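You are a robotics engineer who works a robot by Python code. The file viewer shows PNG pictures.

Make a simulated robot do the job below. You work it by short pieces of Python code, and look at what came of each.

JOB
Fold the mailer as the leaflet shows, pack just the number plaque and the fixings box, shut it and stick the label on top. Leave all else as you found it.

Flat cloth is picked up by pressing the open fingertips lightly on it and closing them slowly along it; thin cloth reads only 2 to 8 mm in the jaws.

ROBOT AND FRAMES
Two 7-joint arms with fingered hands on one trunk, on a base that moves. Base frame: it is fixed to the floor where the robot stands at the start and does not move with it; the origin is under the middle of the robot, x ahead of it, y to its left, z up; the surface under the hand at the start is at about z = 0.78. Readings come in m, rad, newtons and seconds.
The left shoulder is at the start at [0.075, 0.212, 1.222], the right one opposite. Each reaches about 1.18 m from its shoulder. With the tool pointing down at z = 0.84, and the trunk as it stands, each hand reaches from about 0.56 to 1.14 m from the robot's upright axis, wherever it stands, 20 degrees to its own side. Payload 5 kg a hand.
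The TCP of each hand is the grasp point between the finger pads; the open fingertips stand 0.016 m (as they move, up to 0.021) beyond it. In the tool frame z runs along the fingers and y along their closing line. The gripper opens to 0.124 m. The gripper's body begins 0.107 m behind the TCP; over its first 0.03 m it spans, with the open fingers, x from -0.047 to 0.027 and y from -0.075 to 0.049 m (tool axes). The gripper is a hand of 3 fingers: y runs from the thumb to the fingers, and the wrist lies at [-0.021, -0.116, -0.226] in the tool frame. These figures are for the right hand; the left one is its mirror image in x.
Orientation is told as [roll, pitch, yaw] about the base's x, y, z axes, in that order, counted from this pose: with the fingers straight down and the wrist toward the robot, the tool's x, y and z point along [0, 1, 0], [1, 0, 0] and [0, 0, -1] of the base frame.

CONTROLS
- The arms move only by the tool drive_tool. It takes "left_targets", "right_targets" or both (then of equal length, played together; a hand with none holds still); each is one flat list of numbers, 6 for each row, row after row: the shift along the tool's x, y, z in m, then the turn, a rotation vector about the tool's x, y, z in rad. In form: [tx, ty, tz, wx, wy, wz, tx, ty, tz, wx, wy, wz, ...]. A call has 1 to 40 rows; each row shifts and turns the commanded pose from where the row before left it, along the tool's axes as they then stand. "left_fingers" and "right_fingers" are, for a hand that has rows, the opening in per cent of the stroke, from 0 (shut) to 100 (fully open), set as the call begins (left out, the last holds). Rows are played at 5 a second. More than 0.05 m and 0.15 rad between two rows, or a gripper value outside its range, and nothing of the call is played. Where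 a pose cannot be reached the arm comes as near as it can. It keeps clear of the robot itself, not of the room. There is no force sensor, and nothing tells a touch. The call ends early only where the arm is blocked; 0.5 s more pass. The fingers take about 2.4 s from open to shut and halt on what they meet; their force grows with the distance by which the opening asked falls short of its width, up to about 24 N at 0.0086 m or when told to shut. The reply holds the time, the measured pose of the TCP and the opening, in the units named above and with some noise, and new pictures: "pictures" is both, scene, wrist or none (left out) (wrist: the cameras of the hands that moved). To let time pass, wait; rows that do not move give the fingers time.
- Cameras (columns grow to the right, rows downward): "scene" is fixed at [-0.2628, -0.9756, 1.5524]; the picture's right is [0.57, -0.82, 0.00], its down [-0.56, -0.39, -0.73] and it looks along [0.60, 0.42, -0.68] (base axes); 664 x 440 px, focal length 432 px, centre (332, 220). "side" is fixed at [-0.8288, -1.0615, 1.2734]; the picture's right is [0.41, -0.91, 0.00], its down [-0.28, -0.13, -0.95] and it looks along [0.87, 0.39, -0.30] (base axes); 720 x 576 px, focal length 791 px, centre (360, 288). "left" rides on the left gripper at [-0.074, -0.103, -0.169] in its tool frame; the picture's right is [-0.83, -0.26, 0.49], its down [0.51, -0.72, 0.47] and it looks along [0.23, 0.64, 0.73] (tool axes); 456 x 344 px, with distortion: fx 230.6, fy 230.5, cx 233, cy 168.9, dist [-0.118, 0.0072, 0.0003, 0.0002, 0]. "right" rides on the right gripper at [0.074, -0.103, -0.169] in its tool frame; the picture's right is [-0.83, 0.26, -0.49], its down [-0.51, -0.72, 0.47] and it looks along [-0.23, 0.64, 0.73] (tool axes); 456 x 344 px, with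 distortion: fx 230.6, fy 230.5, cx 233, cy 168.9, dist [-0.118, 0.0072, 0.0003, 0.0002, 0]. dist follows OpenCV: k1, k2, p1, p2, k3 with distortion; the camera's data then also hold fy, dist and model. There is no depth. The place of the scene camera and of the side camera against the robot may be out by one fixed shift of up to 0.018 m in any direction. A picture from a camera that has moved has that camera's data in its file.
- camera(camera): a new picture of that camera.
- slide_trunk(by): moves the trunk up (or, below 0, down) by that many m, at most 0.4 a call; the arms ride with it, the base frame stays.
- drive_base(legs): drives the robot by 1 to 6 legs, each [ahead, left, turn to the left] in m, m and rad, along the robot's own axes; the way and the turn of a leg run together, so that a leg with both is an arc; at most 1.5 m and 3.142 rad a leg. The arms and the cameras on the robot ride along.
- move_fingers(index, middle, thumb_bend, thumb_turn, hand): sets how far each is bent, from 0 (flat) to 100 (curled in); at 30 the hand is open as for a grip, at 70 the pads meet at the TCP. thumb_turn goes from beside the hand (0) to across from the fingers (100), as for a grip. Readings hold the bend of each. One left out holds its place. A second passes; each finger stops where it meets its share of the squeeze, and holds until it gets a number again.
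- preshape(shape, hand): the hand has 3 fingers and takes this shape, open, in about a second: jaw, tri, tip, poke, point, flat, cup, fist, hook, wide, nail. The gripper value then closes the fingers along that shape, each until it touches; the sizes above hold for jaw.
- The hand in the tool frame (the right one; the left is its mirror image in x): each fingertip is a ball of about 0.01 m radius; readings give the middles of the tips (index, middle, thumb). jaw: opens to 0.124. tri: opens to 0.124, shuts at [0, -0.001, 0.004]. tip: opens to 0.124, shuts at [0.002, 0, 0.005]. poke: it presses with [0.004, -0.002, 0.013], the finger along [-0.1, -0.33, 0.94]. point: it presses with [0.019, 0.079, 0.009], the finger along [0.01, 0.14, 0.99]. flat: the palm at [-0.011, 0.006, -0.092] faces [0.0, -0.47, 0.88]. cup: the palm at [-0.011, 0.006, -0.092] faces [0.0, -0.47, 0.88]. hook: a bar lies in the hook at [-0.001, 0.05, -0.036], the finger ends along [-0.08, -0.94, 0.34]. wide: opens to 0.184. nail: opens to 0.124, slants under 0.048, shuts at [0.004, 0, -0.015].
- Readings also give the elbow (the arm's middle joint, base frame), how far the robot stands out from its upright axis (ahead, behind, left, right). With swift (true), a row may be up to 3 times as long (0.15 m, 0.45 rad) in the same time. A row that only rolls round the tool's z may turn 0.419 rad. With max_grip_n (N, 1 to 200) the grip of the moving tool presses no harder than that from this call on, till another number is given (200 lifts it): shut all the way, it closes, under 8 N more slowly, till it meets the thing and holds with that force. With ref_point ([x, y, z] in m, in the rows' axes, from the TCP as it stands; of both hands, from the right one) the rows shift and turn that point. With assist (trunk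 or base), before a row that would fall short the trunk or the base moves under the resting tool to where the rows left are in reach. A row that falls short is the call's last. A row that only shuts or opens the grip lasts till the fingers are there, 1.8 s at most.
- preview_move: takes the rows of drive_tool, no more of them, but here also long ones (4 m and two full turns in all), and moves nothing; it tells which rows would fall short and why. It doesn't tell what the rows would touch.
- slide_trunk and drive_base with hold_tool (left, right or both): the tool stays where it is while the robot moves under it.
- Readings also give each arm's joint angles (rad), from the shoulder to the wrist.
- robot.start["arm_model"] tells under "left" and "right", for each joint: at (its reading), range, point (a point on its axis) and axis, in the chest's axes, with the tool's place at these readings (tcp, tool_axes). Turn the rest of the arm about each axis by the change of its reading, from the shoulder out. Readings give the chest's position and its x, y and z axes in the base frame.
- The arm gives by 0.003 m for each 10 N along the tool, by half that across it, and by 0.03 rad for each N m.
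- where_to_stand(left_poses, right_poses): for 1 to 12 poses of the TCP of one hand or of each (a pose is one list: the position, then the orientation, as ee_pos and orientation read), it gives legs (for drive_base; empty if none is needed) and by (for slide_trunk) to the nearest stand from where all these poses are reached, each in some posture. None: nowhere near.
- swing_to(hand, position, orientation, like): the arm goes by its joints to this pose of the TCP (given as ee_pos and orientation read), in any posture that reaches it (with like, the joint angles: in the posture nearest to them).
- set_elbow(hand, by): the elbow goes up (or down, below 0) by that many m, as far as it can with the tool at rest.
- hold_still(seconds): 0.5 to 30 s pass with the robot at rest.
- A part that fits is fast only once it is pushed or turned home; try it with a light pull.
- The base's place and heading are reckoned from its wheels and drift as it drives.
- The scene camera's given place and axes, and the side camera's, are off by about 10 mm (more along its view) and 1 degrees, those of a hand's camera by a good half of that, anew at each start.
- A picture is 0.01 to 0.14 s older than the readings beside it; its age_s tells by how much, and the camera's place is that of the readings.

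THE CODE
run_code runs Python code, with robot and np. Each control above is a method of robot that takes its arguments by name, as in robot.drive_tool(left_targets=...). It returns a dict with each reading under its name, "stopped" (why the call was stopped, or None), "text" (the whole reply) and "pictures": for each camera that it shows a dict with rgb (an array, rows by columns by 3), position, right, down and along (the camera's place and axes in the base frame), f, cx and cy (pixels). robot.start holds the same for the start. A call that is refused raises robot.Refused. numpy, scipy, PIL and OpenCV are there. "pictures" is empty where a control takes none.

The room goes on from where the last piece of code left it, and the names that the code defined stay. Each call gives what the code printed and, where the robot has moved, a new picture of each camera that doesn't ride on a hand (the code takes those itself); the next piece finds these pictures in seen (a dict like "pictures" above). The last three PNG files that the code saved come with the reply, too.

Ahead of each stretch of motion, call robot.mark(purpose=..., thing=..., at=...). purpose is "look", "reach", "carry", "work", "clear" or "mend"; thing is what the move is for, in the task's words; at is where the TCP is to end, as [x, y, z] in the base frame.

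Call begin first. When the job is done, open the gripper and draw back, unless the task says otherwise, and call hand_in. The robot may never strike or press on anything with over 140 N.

Request:
begin()

```text
The code runs in /workdir/runs/start0.
clock: 0.0
left_ee_pos: [0.306, 0.0698, 0.7055]
left_orientation: [-0.28, -0.231, 0.191]
left_gripper_width: 0.1236
left_shape: jaw
left_bend: [30.0, 30.0, 30.0, 97.0]
left_fingertips: [[-0.009, 0.071, 0.0038], [0.0147, 0.0707, 0.0052], [-0.0007, -0.071, 0.0016]]
left_joint angles: [-0.536, -0.246, -0.183, 2.51, -0.024, -0.595, 0.017]
left_elbow: [-0.3047, 0.0904, 0.9562]
right_ee_pos: [0.6188, -0.4475, 0.9329]
right_orientation: [0.0, 0.0, 0.0]
right_gripper_width: 0.1235
right_shape: jaw
right_bend: [30.0, 30.0, 30.0, 97.0]
right_fingertips: [[0.0092, 0.0713, 0.0038], [-0.0163, 0.0723, 0.005], [-0.0003, -0.0723, 0.0024]]
right_joint angles: [0.155, 1.765, 0.075, 2.145, 1.058, -0.764, 0.906]
right_elbow: [0.1384, -0.6794, 1.3024]
trunk travel left (down, up): [-0.417, 0.146]
robot x, y, heading: [-0.0026, 0.0031, 0.002]
stands out: [0.715, 0.385, 0.292, 0.769]
chest position: [0.0579, -0.0001, 1.2315]
chest axes: [[0.879, 0.0, -0.4769], [0.0, 1.0, 0.0], [0.4769, 0.0, 0.879]]
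at 0 s; pictures: scene, side
```

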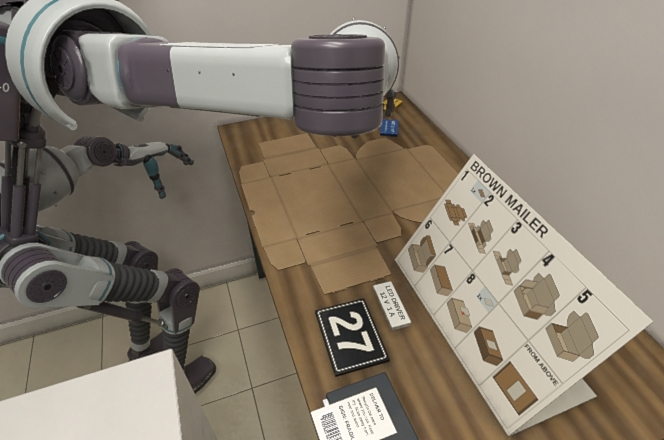

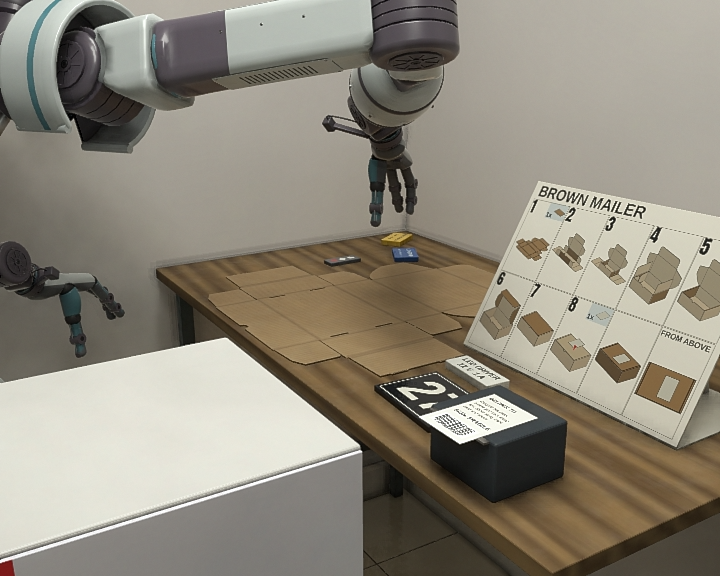

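```python
from PIL import Image
import cv2, json
print(robot.start.keys())
print(robot.start['arm_model'])
P={}
for c in ['scene','side','right','left']:
    r=robot.camera(camera=c)
    p=r['pictures'][c]; P[c]=p
    print(c,{k:v for k,v in p.items() if k!='rgb'})
def save(img,name,s=1,box=None):
    im=Image.fromarray(np.asarray(img).astype(np.uint8))
    if box: im=im.crop(box)
    im=im.resize((int(im.width*s),int(im.height*s)),Image.LANCZOS)
    im.save(name)
save(P['scene']['rgb'],'a.png',4,(385,140,664,440))
save(P['side']['rgb'],'b.png',4,(455,170,720,460))
save(P['right']['rgb'],'c.png',3)
```

```text
dict_keys(['stopped', 'text', 'clock', 'left_ee_pos', 'left_orientation', 'left_gripper_width', 'left_shape', 'left_bend', 'left_fingertips', 'left_joint angles', 'left_elbow', 'right_ee_pos', 'right_orientation', 'right_gripper_width', 'right_shape', 'right_bend', 'right_fingertips', 'right_joint angles', 'right_elbow', 'trunk travel left (down, up)', 'robot x, y, heading', 'stands out', 'chest position', 'chest axes', 'pictures', 'arm_model'])
{'left': {'at': [-0.53564, -0.24609, -0.18274, 2.50996, -0.02478, -0.59551, 0.01798], 'range': [[-1.15192, 2.96706], [-0.40143, 2.56563], [-2.56563, 2.56563], [0.03491, 2.51327], [-2.86234, 2.86234], [-2.00713, 2.00713], [-3.00197, 3.00197]], 'point': [[0.02, 0.1279, 0.0], [0.02, 0.2117, 0.0], [-0.051, 0.1768, -0.1197], [-0.1856, 0.0888, -0.4157], [-0.0421, 0.0916, -0.3904], [0.2318, 0.1194, -0.2704], [0.286, 0.1156, -0.2792]], 'axis': [[0.0, -1.0, 0.0], [0.86, 0.0, -0.5103], [0.495, 0.2437, 0.834], [-0.034, -0.9537, 0.2988], [-0.9121, -0.0926, -0.3994], [-0.0239, -0.9605, 0.2773], [-0.9847, 0.0705, 0.1595]], 'slides': [False, False, False, False, False, False, False], 'tcp': [0.4699, 0.069, -0.3447], 'tool_axes': [[0.0208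, 0.9555, -0.2943], [0.7309, 0.1863, 0.6566], [0.6822, -0.2287, -0.6945]]}, 'right': {'at': [0.15603, 1.764, 0.07487, 2.14414, 1.05697, -0.76376, 0.90565], 'range': [[-1.15192, 2.96706], [-0.40143, 2.56563], [-2.56563, 2.56563], [0.03491, 2.51327], [-2.86234, 2.86234], [-2.00713, 2.00713], [-3.00197, 3.00197]], 'point': [[0.02, -0.128, 0.0], [0.02, -0.2117, 0.0], [0.0157, -0.3526, 0.0272], [0.0407, -0.6807, 0.0989], [0.1766, -0.6331, 0.1215], [0.4271, -0.4696, 0.148], [0.4771, -0.4696, 0.1252]], 'axis': [[0.0, -1.0, 0.0], [-0.9878, 0.0, -0.1555], [-0.0298, -0.9814, 0.1896], [-0.2261, 0.1914, 0.9551], [0.8341, 0.5444, 0.0883], [0.327, -0.6171, 0.7157], [0.9097, 0.0003, -0.4154]], 'slides': [False, False, False, False, False, False, False], 'tcp': [0.6364, -0.4482, 0.005], 'tool_axes': [[-0.0003, 1.0, 0.0001], [0.8792, 0.0003, 0.4765], [0.4765, 0.0002, -0.8792]]}}
scene {'position': array([-0.2628, -0.9756,  1.5524]), 'right': array([ 0.5736, -0.8191,  0.    ]), 'down': array([-0.5601, -0.3922, -0.7297]), 'along': array([ 0.5977,  0.4186, -0.6838]), 'f': 432.4, 'cx': 332.0, 'cy': 220.0, 'age_s': 0.024}
side {'position': array([-0.8288, -1.0615,  1.2734]), 'right': array([ 0.414 , -0.9103,  0.    ]), 'down': array([-0.2757, -0.1254, -0.953 ]), 'along': array([ 0.8675,  0.3945, -0.3029]), 'f': 791.3, 'cx': 360.0, 'cy': 288.0, 'age_s': 0.049}
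right {'position': array([ 0.5177, -0.374 ,  1.0995]), 'right': array([ 0.2623, -0.8304,  0.4915]), 'down': array([-0.7231, -0.5065, -0.4697]), 'along': array([ 0.639 , -0.2322, -0.7333]), 'f': 230.6, 'cx': 233.0, 'cy': 168.9, 'fy': 230.5, 'dist': array([-0.118 ,  0.0072,  0.0003,  0.0002,  0.    ]), 'model': 'radial', 'age_s': 0.028}
left {'position': array([0.1712, 0.019 , 0.8598]), 'right': array([-0.0154, -0.9543, -0.2986]), 'down': array([-0.6257,  0.2422, -0.7415]), 'along': array([ 0.7799,  0.1754, -0.6009]), 'f': 230.6, 'cx': 233.0, 'cy': 168.9, 'fy': 230.5, 'dist': array([-0.118 ,  0.0072,  0.0003,  0.0002,  0.    ]), 'model': 'radial', 'age_s': 0.055}
at 0 s; pictures: a.png, b.png, c.png
```

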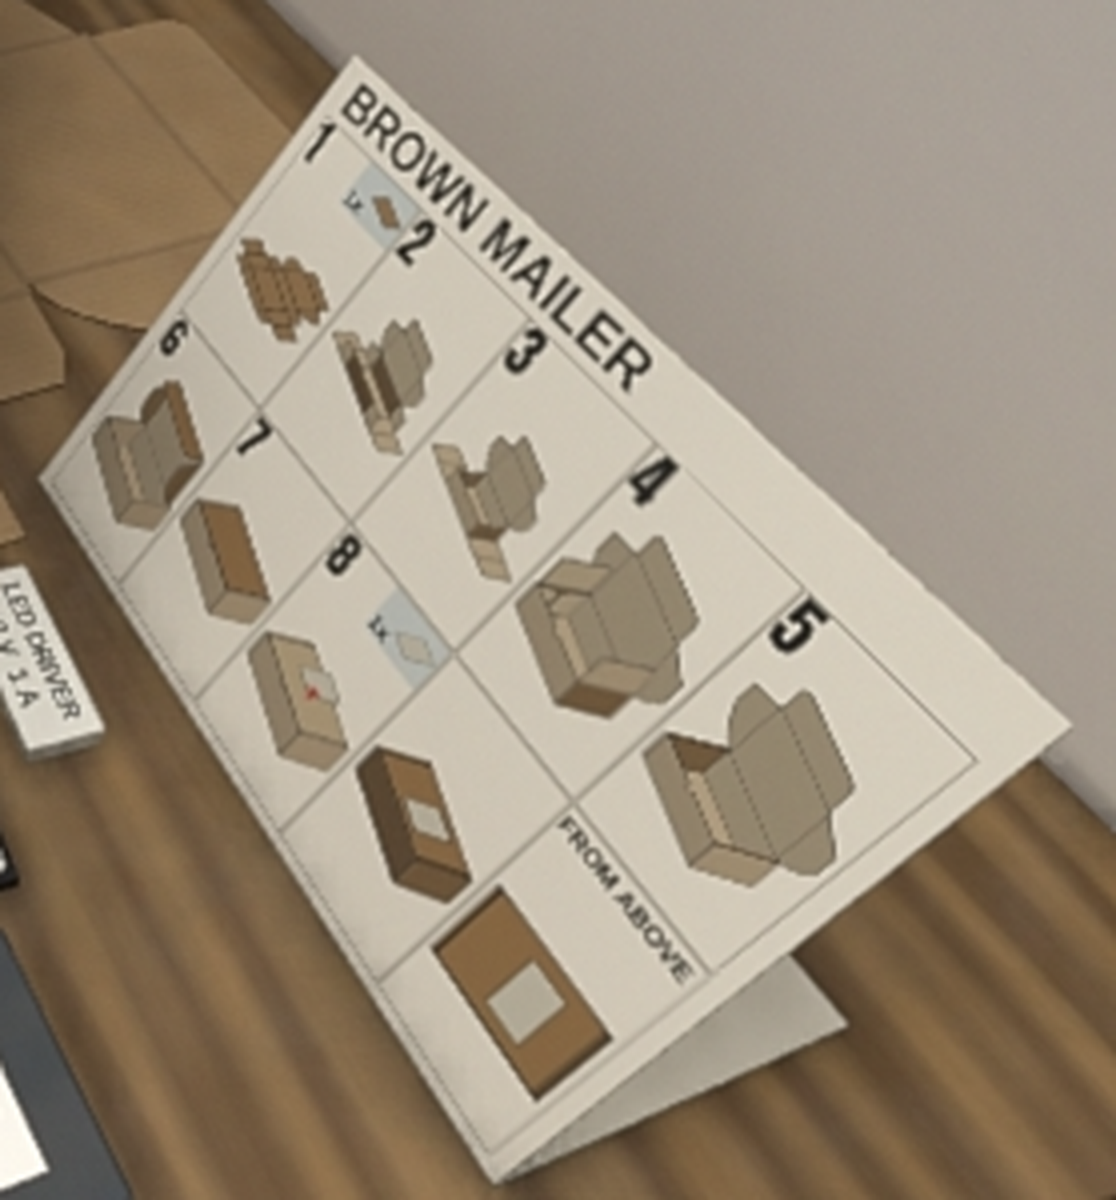

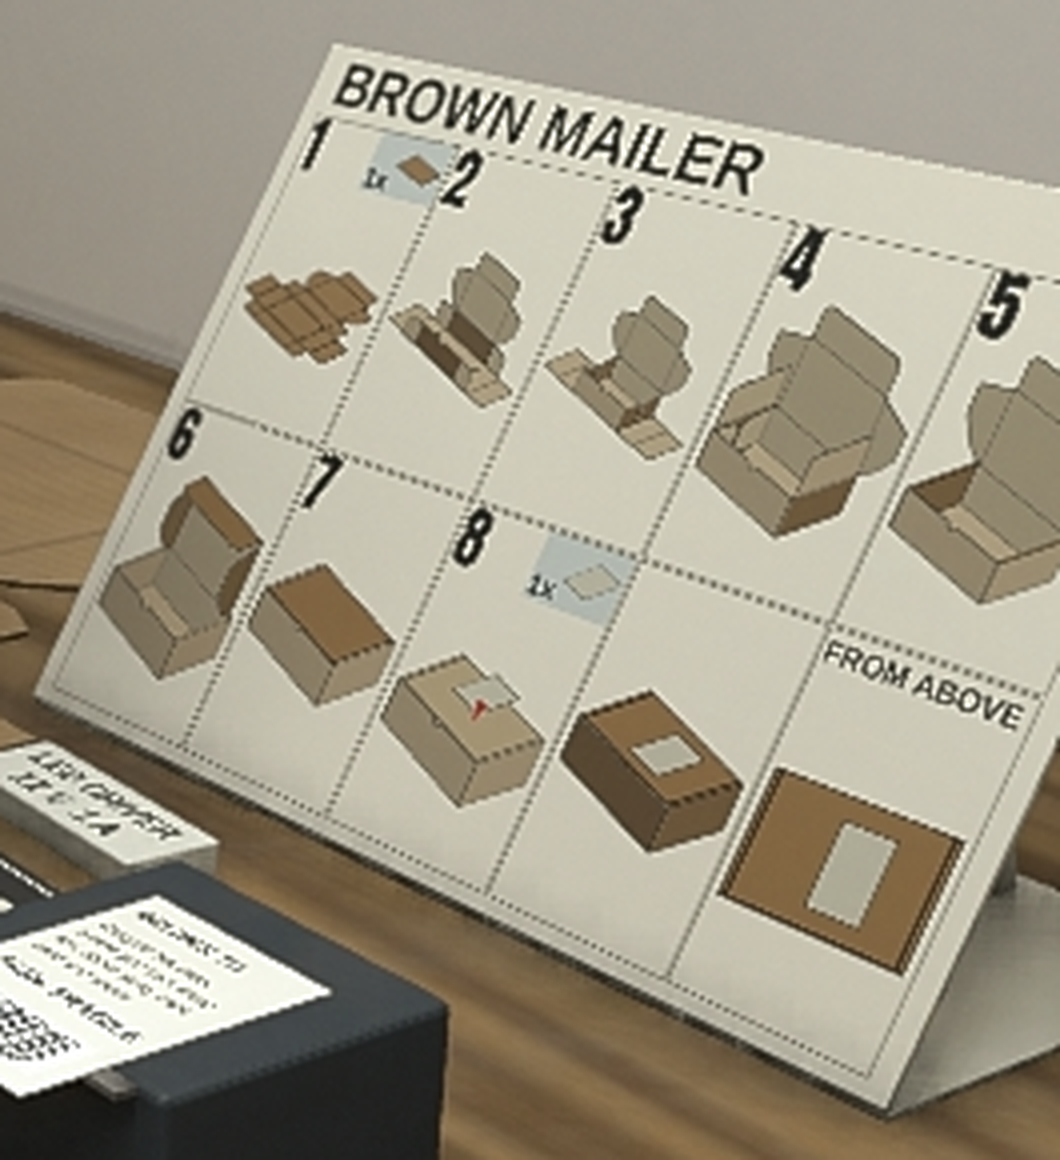

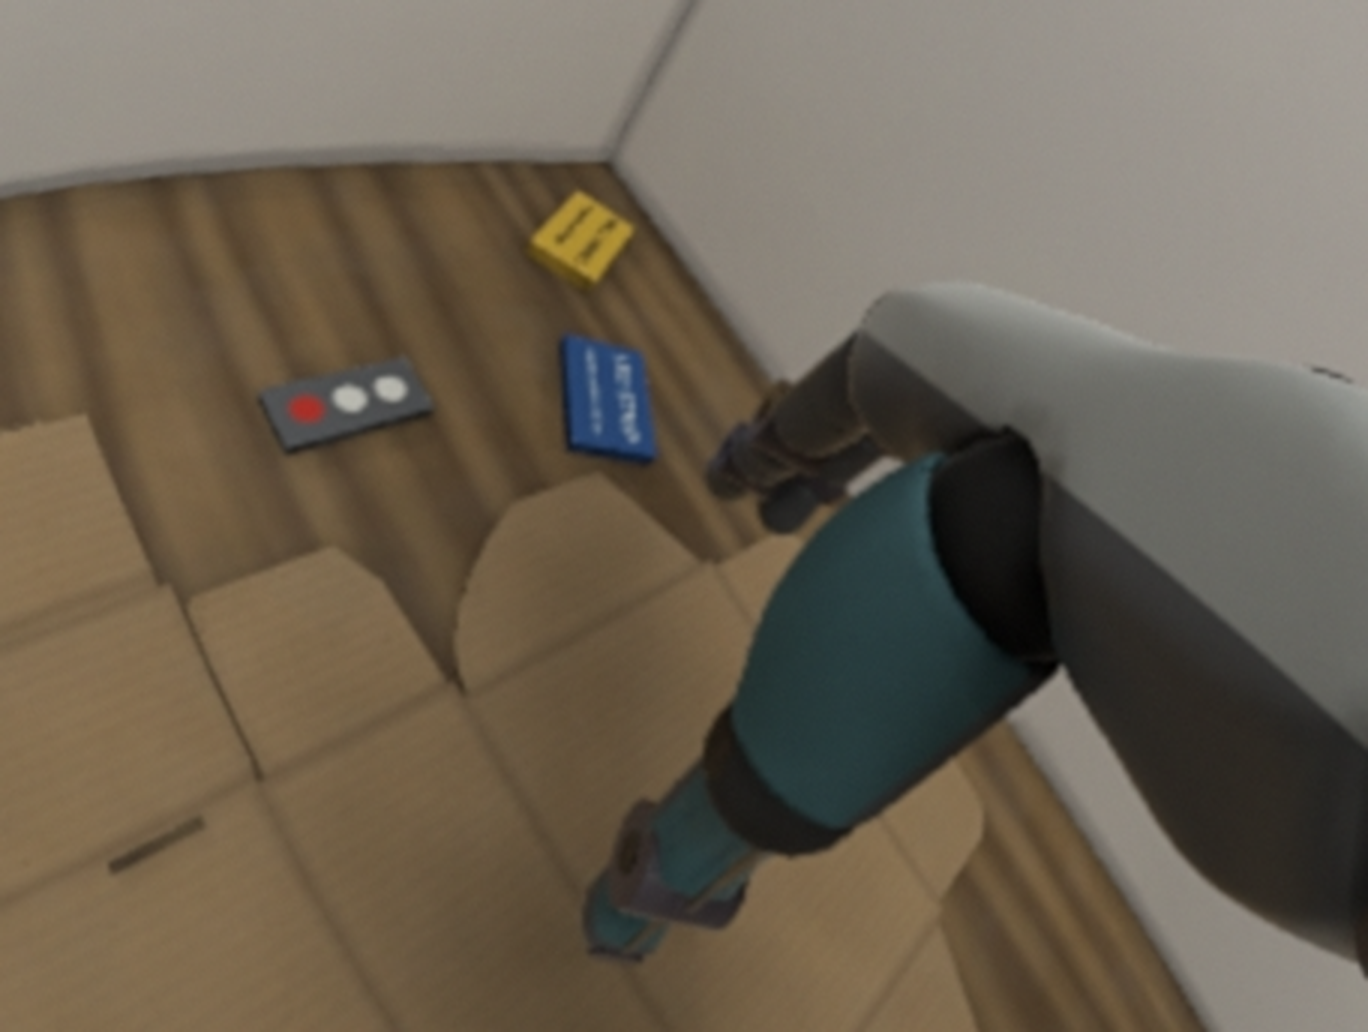

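```python
def proj(p,X):
    X=np.asarray(X,float); d=X-np.asarray(p['position'])
    x=d@p['right']; y=d@p['down']; z=d@p['along']
    x=x/z;y=y/z
    if 'dist' in p:
        k1,k2,p1,p2,k3=p['dist']; r2=x*x+y*y
        bad=r2>3.2
        f=1+k1*r2+k2*r2*r2+k3*r2**3
        x,y=x*f+2*p1*x*y+p2*(r2+2*x*x), y*f+p1*(r2+2*y*y)+2*p2*x*y
        x=np.where(bad,1e3,x)
    x=np.where(z<=0,1e3,x)
    return np.stack([p['cx']+p['f']*x,p['cy']+p.get('fy',p['f'])*y],-1)
def ray(p,u,v):
    x=(u-p['cx'])/p['f']; y=(v-p['cy'])/p.get('fy',p['f'])
    if 'dist' in p:
        K=np.array([[p['f'],0,p['cx']],[0,p['fy'],p['cy']],[0,0,1.]])
        x,y=cv2.undistortPointsIter(np.array([[[u,v]]],float),K,np.array(p['dist']),None,None,(3,100,1e-9))[0,0]
    d=x*np.asarray(p['right'])+y*np.asarray(p['down'])+np.asarray(p['along'])
    return d/np.linalg.norm(d)
def onz(p,u,v,z=0.78):
    d=ray(p,u,v); o=np.asarray(p['position']); return o+d*(z-o[2])/d[2]
def tri(*obs):
    A=np.zeros((3,3));b=np.zeros(3)
    for p,u,v in obs:
        d=ray(p,u,v);M=np.eye(3)-np.outer(d,d);A+=M;b+=M@p['position']
    X=np.linalg.solve(A,b)
    return X,[np.round(proj(p,X)-[u,v],1) for p,u,v in obs]
from PIL import ImageDraw
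def rect(p,name,xr=(0.25,1.1),yr=(-1.25,0.25),z=0.78,res=0.001,grid=0.1):
    # image: up = +x, left = +y
    xs=np.arange(xr[1],xr[0],-res); ys=np.arange(yr[1],yr[0],-res)
    Y,X=np.meshgrid(ys,xs)
    uv=proj(p,np.stack([X,Y,np.full_like(X,z)],-1)).astype(np.float32)
    im=cv2.remap(np.asarray(p['rgb']),uv[...,0],uv[...,1],cv2.INTER_CUBIC)
    im=Image.fromarray(im);d=ImageDraw.Draw(im)
    if grid:
      for x in np.arange(np.ceil(xr[0]/grid)*grid,xr[1],grid):
        r=(xr[1]-x)/res; d.text((2,r-10),'%.2f'%x,fill=(255,255,0))
        for y in np.arange(np.ceil(yr[0]/grid)*grid,yr[1],grid):
            c=(yr[1]-y)/res; d.line([c-4,r,c+4,r],fill=(0,255,255)); d.line([c,r-4,c,r+4],fill=(0,255,255))
      for y in np.arange(np.ceil(yr[0]/grid)*grid,yr[1],grid):
        c=(yr[1]-y)/res; d.text((c+2,2),'%.2f'%y,fill=(255,255,0))
    if name: im.save(name)
    return im
def avgcam(c,n=6):
    ps=[robot.camera(camera=c)['pictures'][c] for i in range(n)]
    p=dict(ps[-1]); p['rgb']=np.mean([q['rgb'].astype(float) for q in ps],0).round().astype(np.uint8)
    return p
for c in ['scene','side','right']: P[c]=avgcam(c)
P0=dict(P)
rect(P['scene'],'a.png',xr=(0.0,1.1));rect(P['side'],'b.png',xr=(0.0,1.1));rect(P['right'],'c.png',xr=(0.0,1.1))
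```

```text
at 0 s; pictures: a.png, b.png, c.png
```

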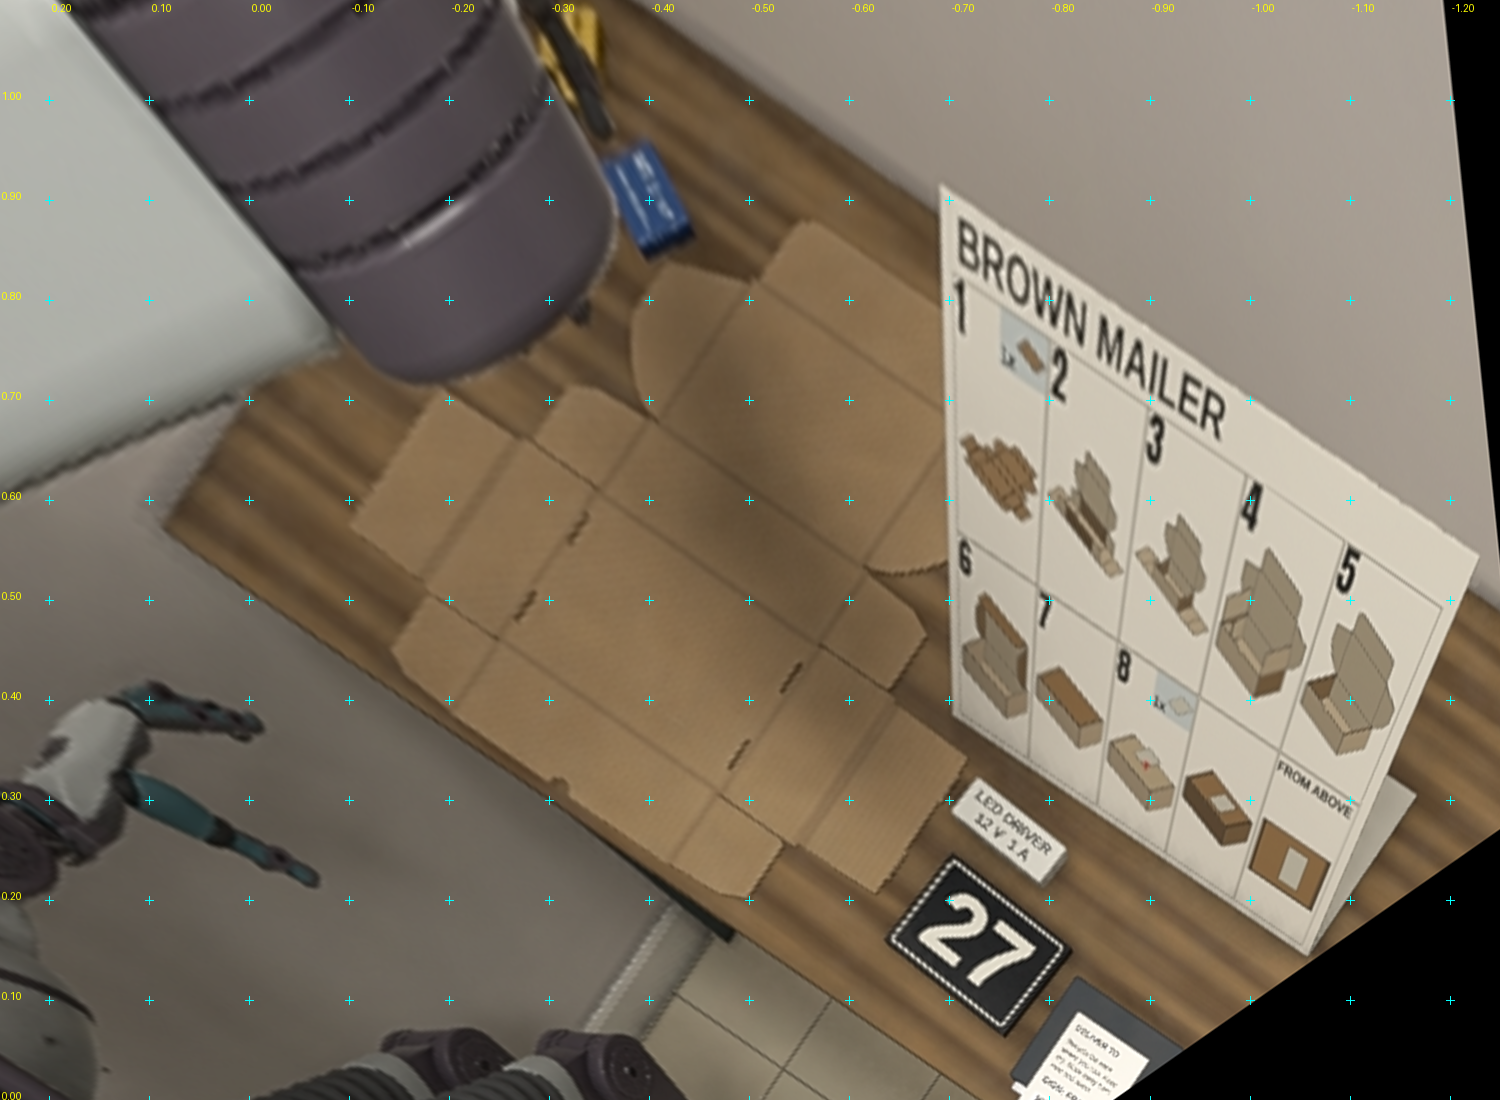

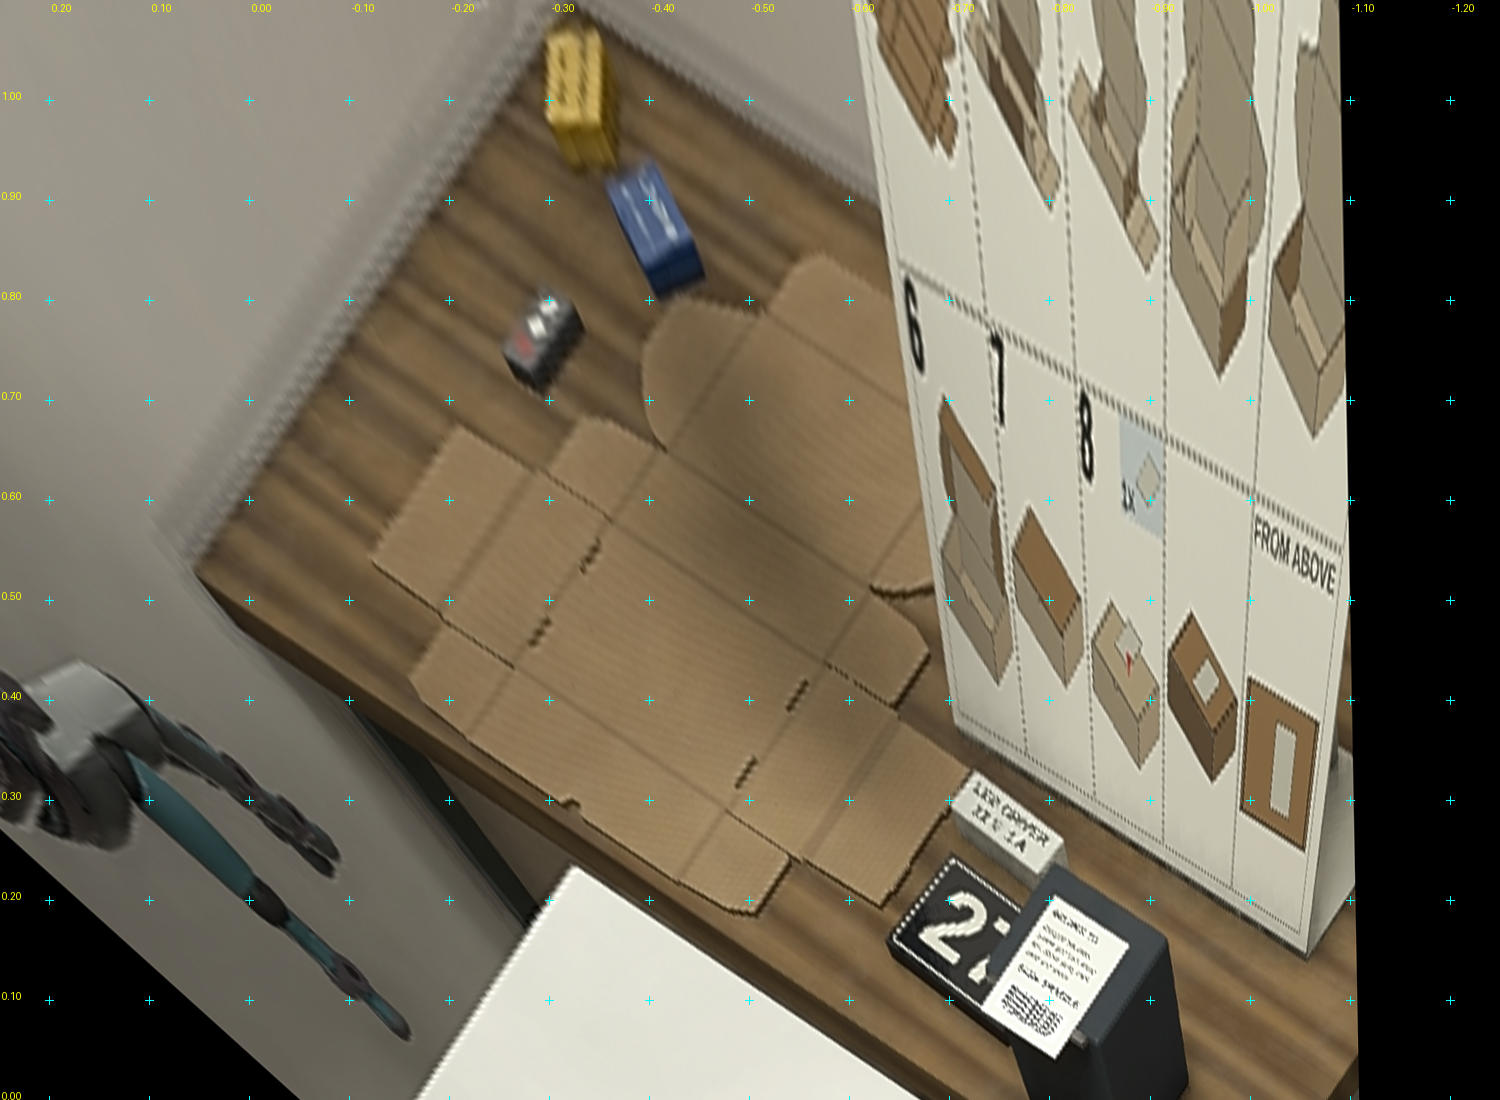

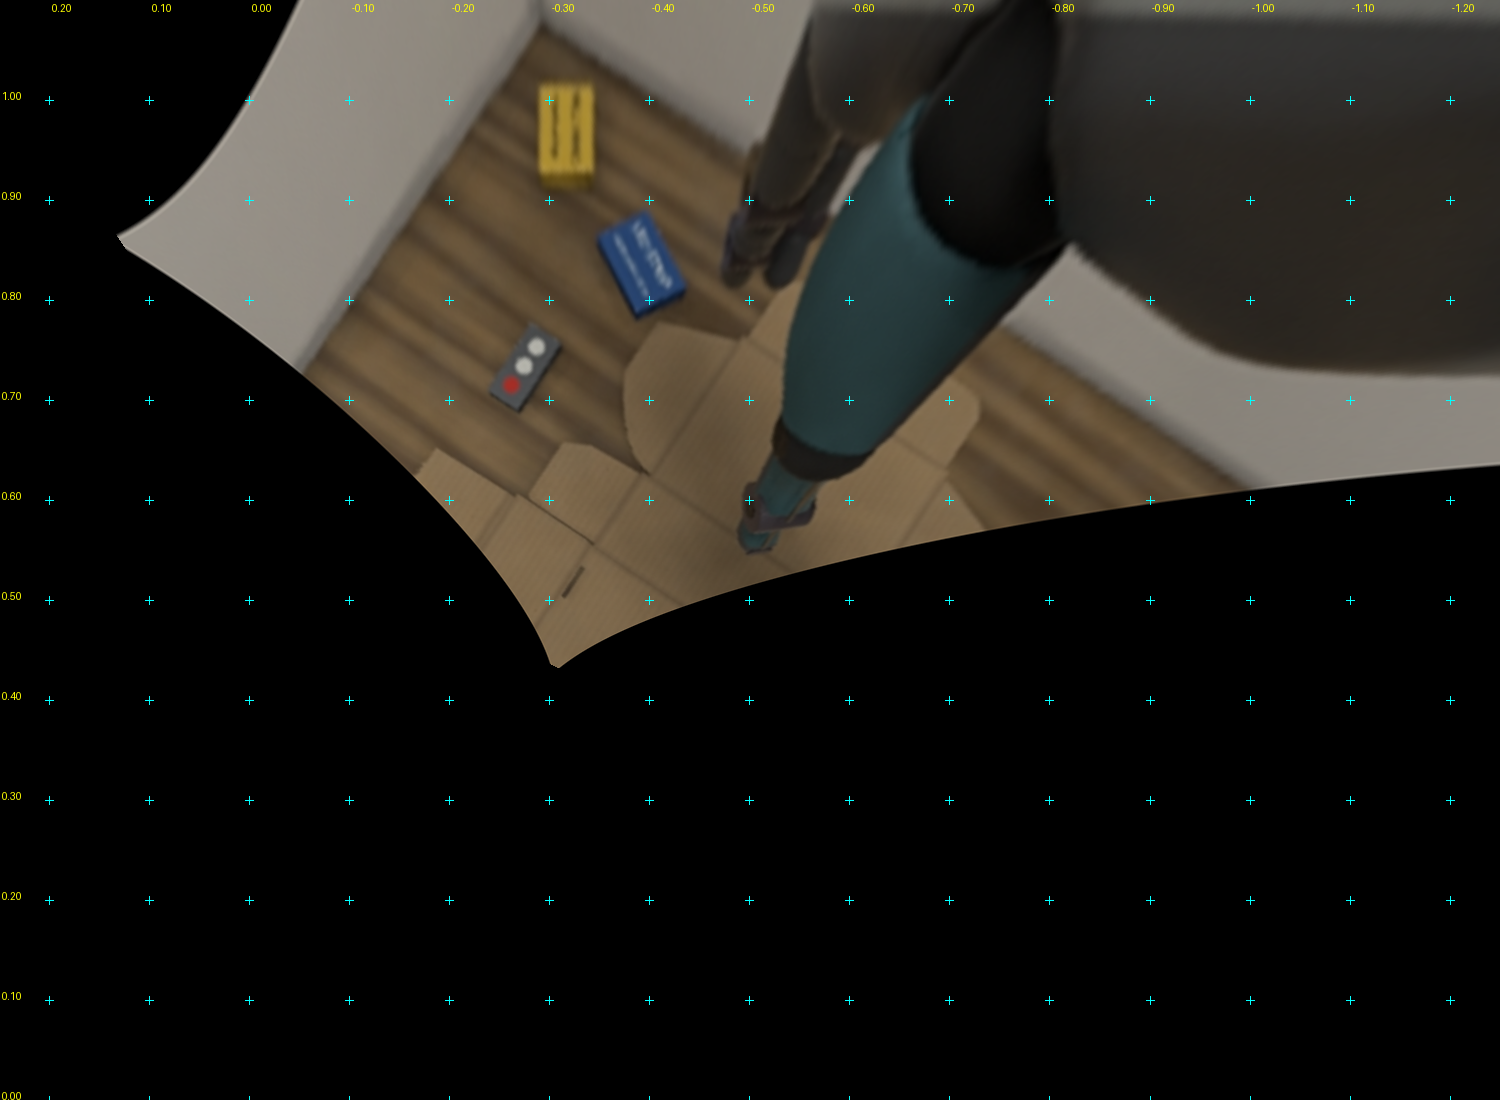

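```python
for c in ['scene','side']: P[c]=avgcam(c,12)
P0.update(P)
save(P['side']['rgb'],'a.png',4.5,(190,215,520,400))
save(P['scene']['rgb'],'b.png',5.5,(225,115,465,305))
save(P['left']['rgb'],'c.png',2)
```

```text
at 0 s; pictures: a.png, b.png, c.png
```

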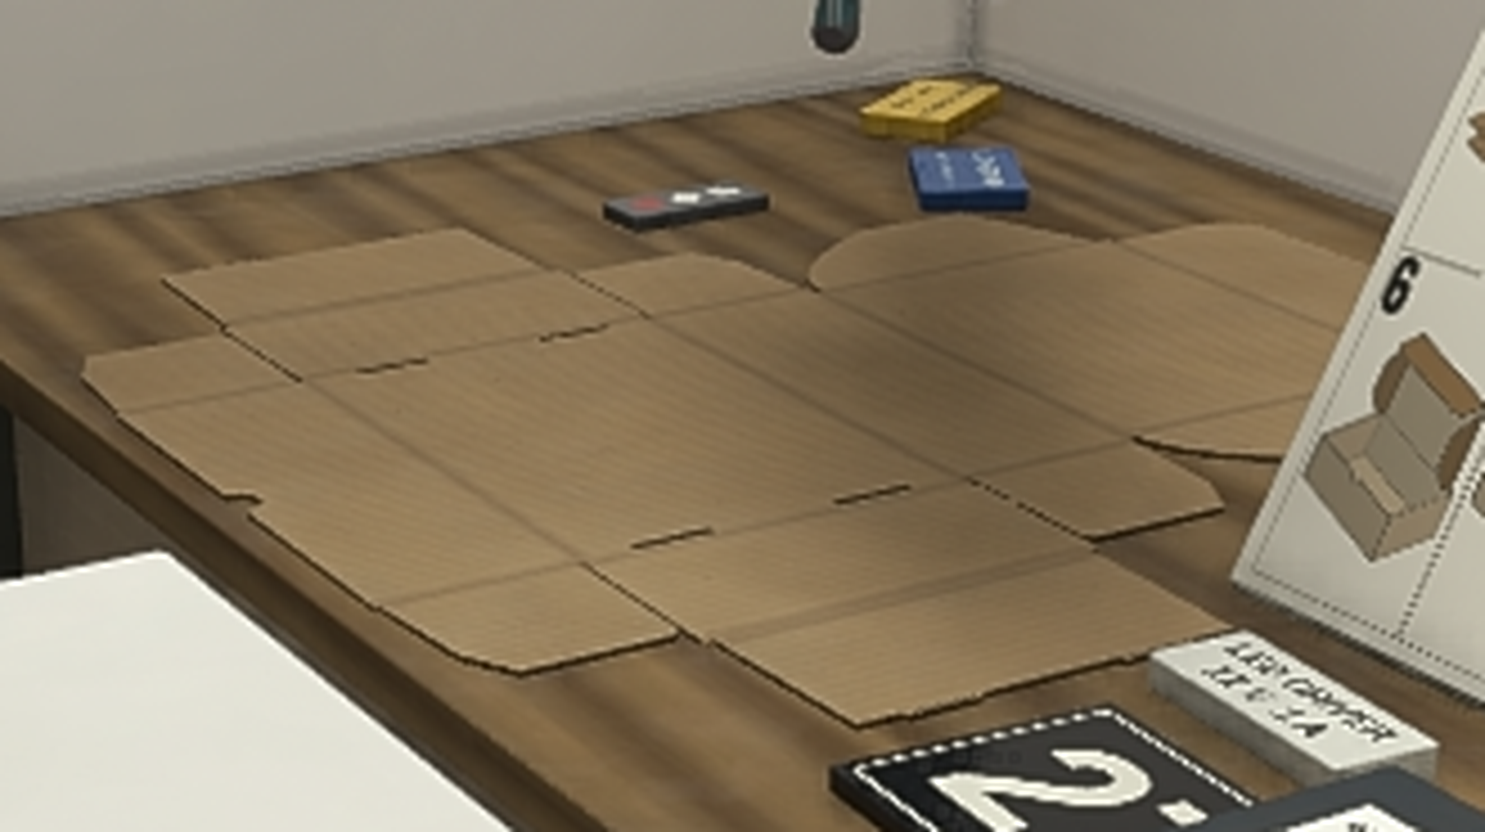

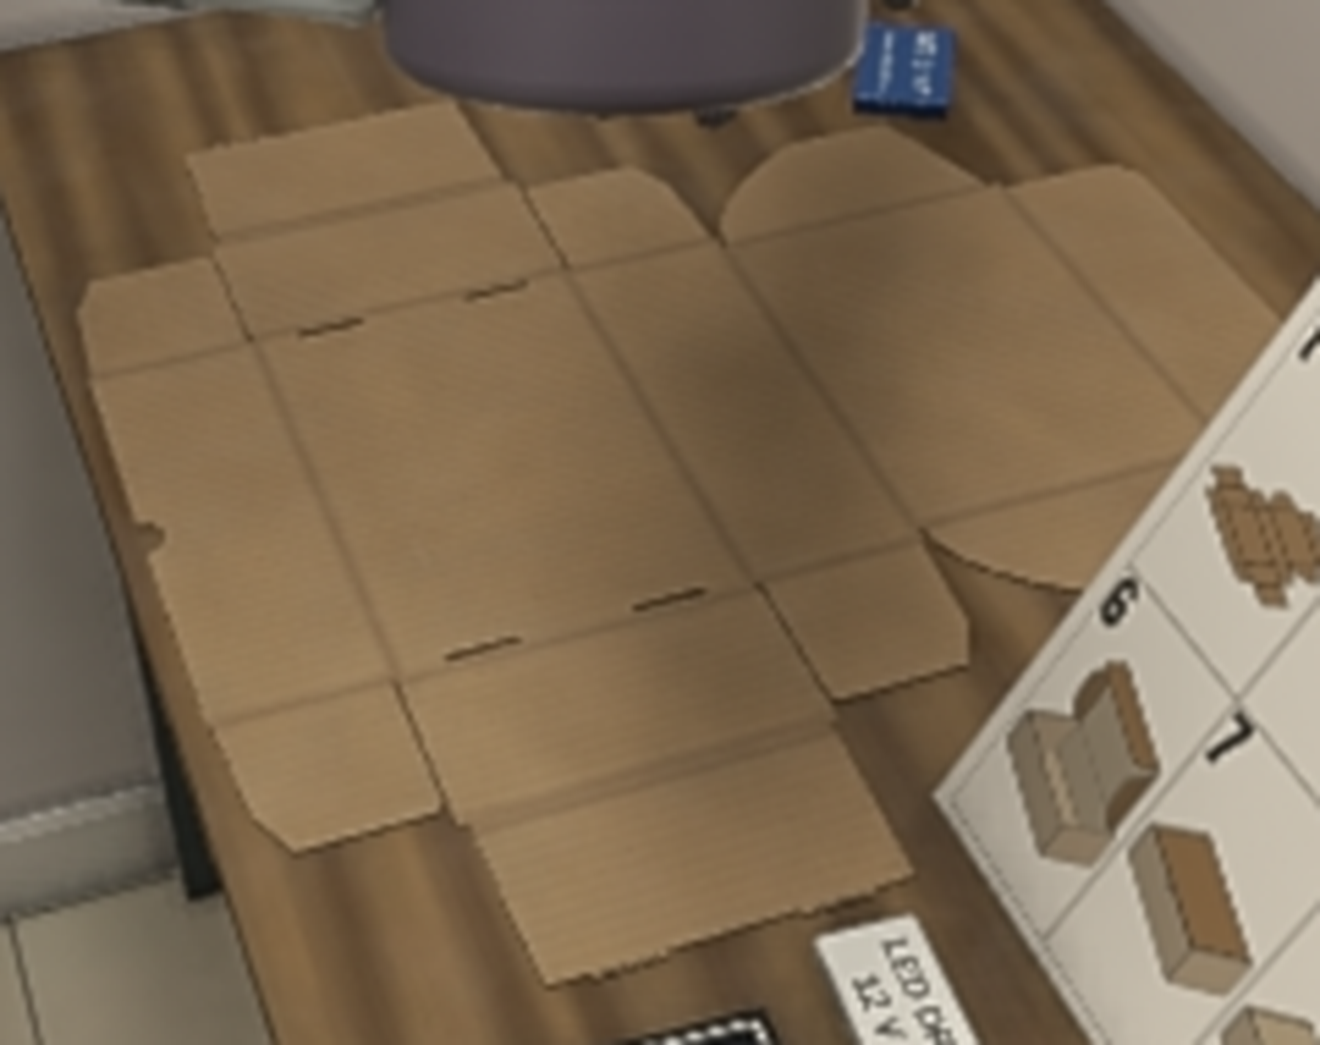

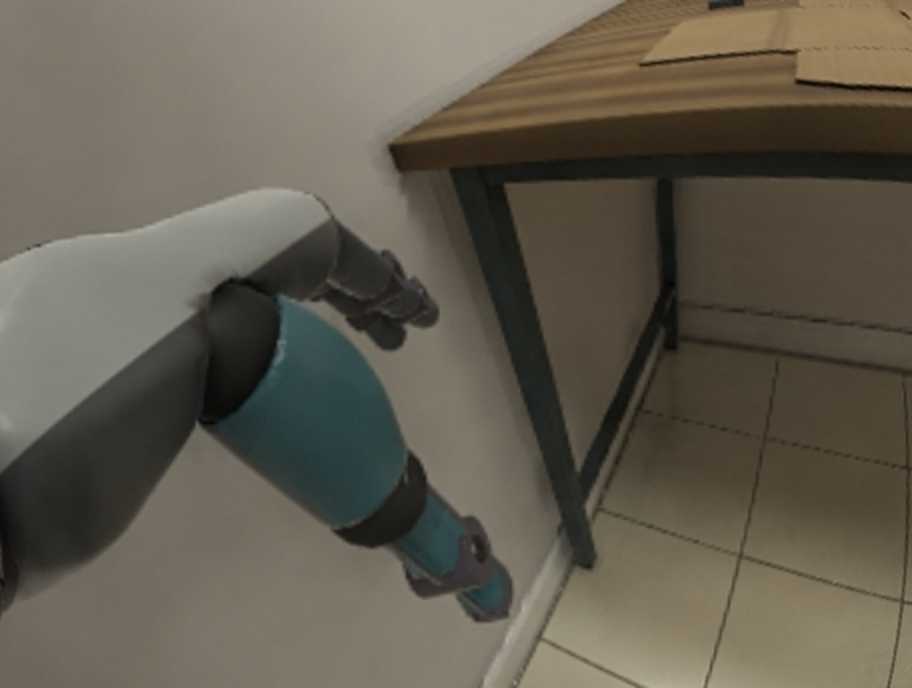

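```python
from scipy.spatial.transform import Rotation as Rot
R0=np.array([[0,1,0],[1,0,0],[0,0,-1.]])
def Rof(o): return Rot.from_euler('xyz',o).as_matrix()@R0
def oof(R): return Rot.from_matrix(R@R0.T).as_euler('xyz')
S=robot.start
def tips(s,h): return np.array(s[h+'_ee_pos'])+np.array(s[h+'_fingertips'])@Rof(s[h+'_orientation']).T
print(tips(S,'left'),tips(S,'right'))
for c in ['scene','side']:
    print(c,proj(P[c],tips(S,'left')).round(1),proj(P[c],tips(S,'right')).round(1))
def crop(p,box,s,pts=None,grid=None):
    im=Image.fromarray(np.asarray(p['rgb']).astype(np.uint8)).crop(box)
    im=im.resize((int(im.width*s),int(im.height*s)),Image.BICUBIC)
    d=ImageDraw.Draw(im)
    if pts is not None:
        for u,v in proj(p,np.array(pts).reshape(-1,3)):
            x,y=(u-box[0])*s,(v-box[1])*s
            d.ellipse([x-2,y-2,x+2,y+2],fill=(255,0,0))
    return im
def hcat(ims,name):
    W=sum(i.width for i in ims);H=max(i.height for i in ims)
    o=Image.new('RGB',(W,H));x=0
    for i in ims: o.paste(i,(x,0));x+=i.width
    o.save(name)
T=np.vstack([tips(S,'left'),tips(S,'right')])
hcat([crop(P['side'],(360,170,430,240),10,T),crop(P['side'],(60,295,130,365),10,T)],'a.png')
hcat([crop(P['scene'],(140,140,210,210),10,T),crop(P['scene'],(345,85,415,155),10,T)],'b.png')
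P['left']=avgcam('left',10);P0['left']=P['left']
crop(P['left'],(180,0,456,100),5).save('c.png')
```

```text
[[0.37596047 0.07344804 0.72062166]
 [0.37319791 0.09571871 0.71286757]
 [0.23865658 0.05564312 0.68793594]] [[ 0.6901 -0.4383  0.9291]
 [ 0.6911 -0.4638  0.9279]
 [ 0.5465 -0.4478  0.9305]]
scene [[178.6 169.5]
 [173.9 169.5]
 [149.9 202.2]] [[369.7 117.4]
 [377.7 120.3]
 [344.2 141. ]]
side [[105.3 312.9]
 [ 96.5 315.3]
 [ 65.3 351.3]] [[389.2 207.9]
 [400.6 209.4]
 [365.5 221.5]]
at 0 s; pictures: a.png, b.png, c.png
```

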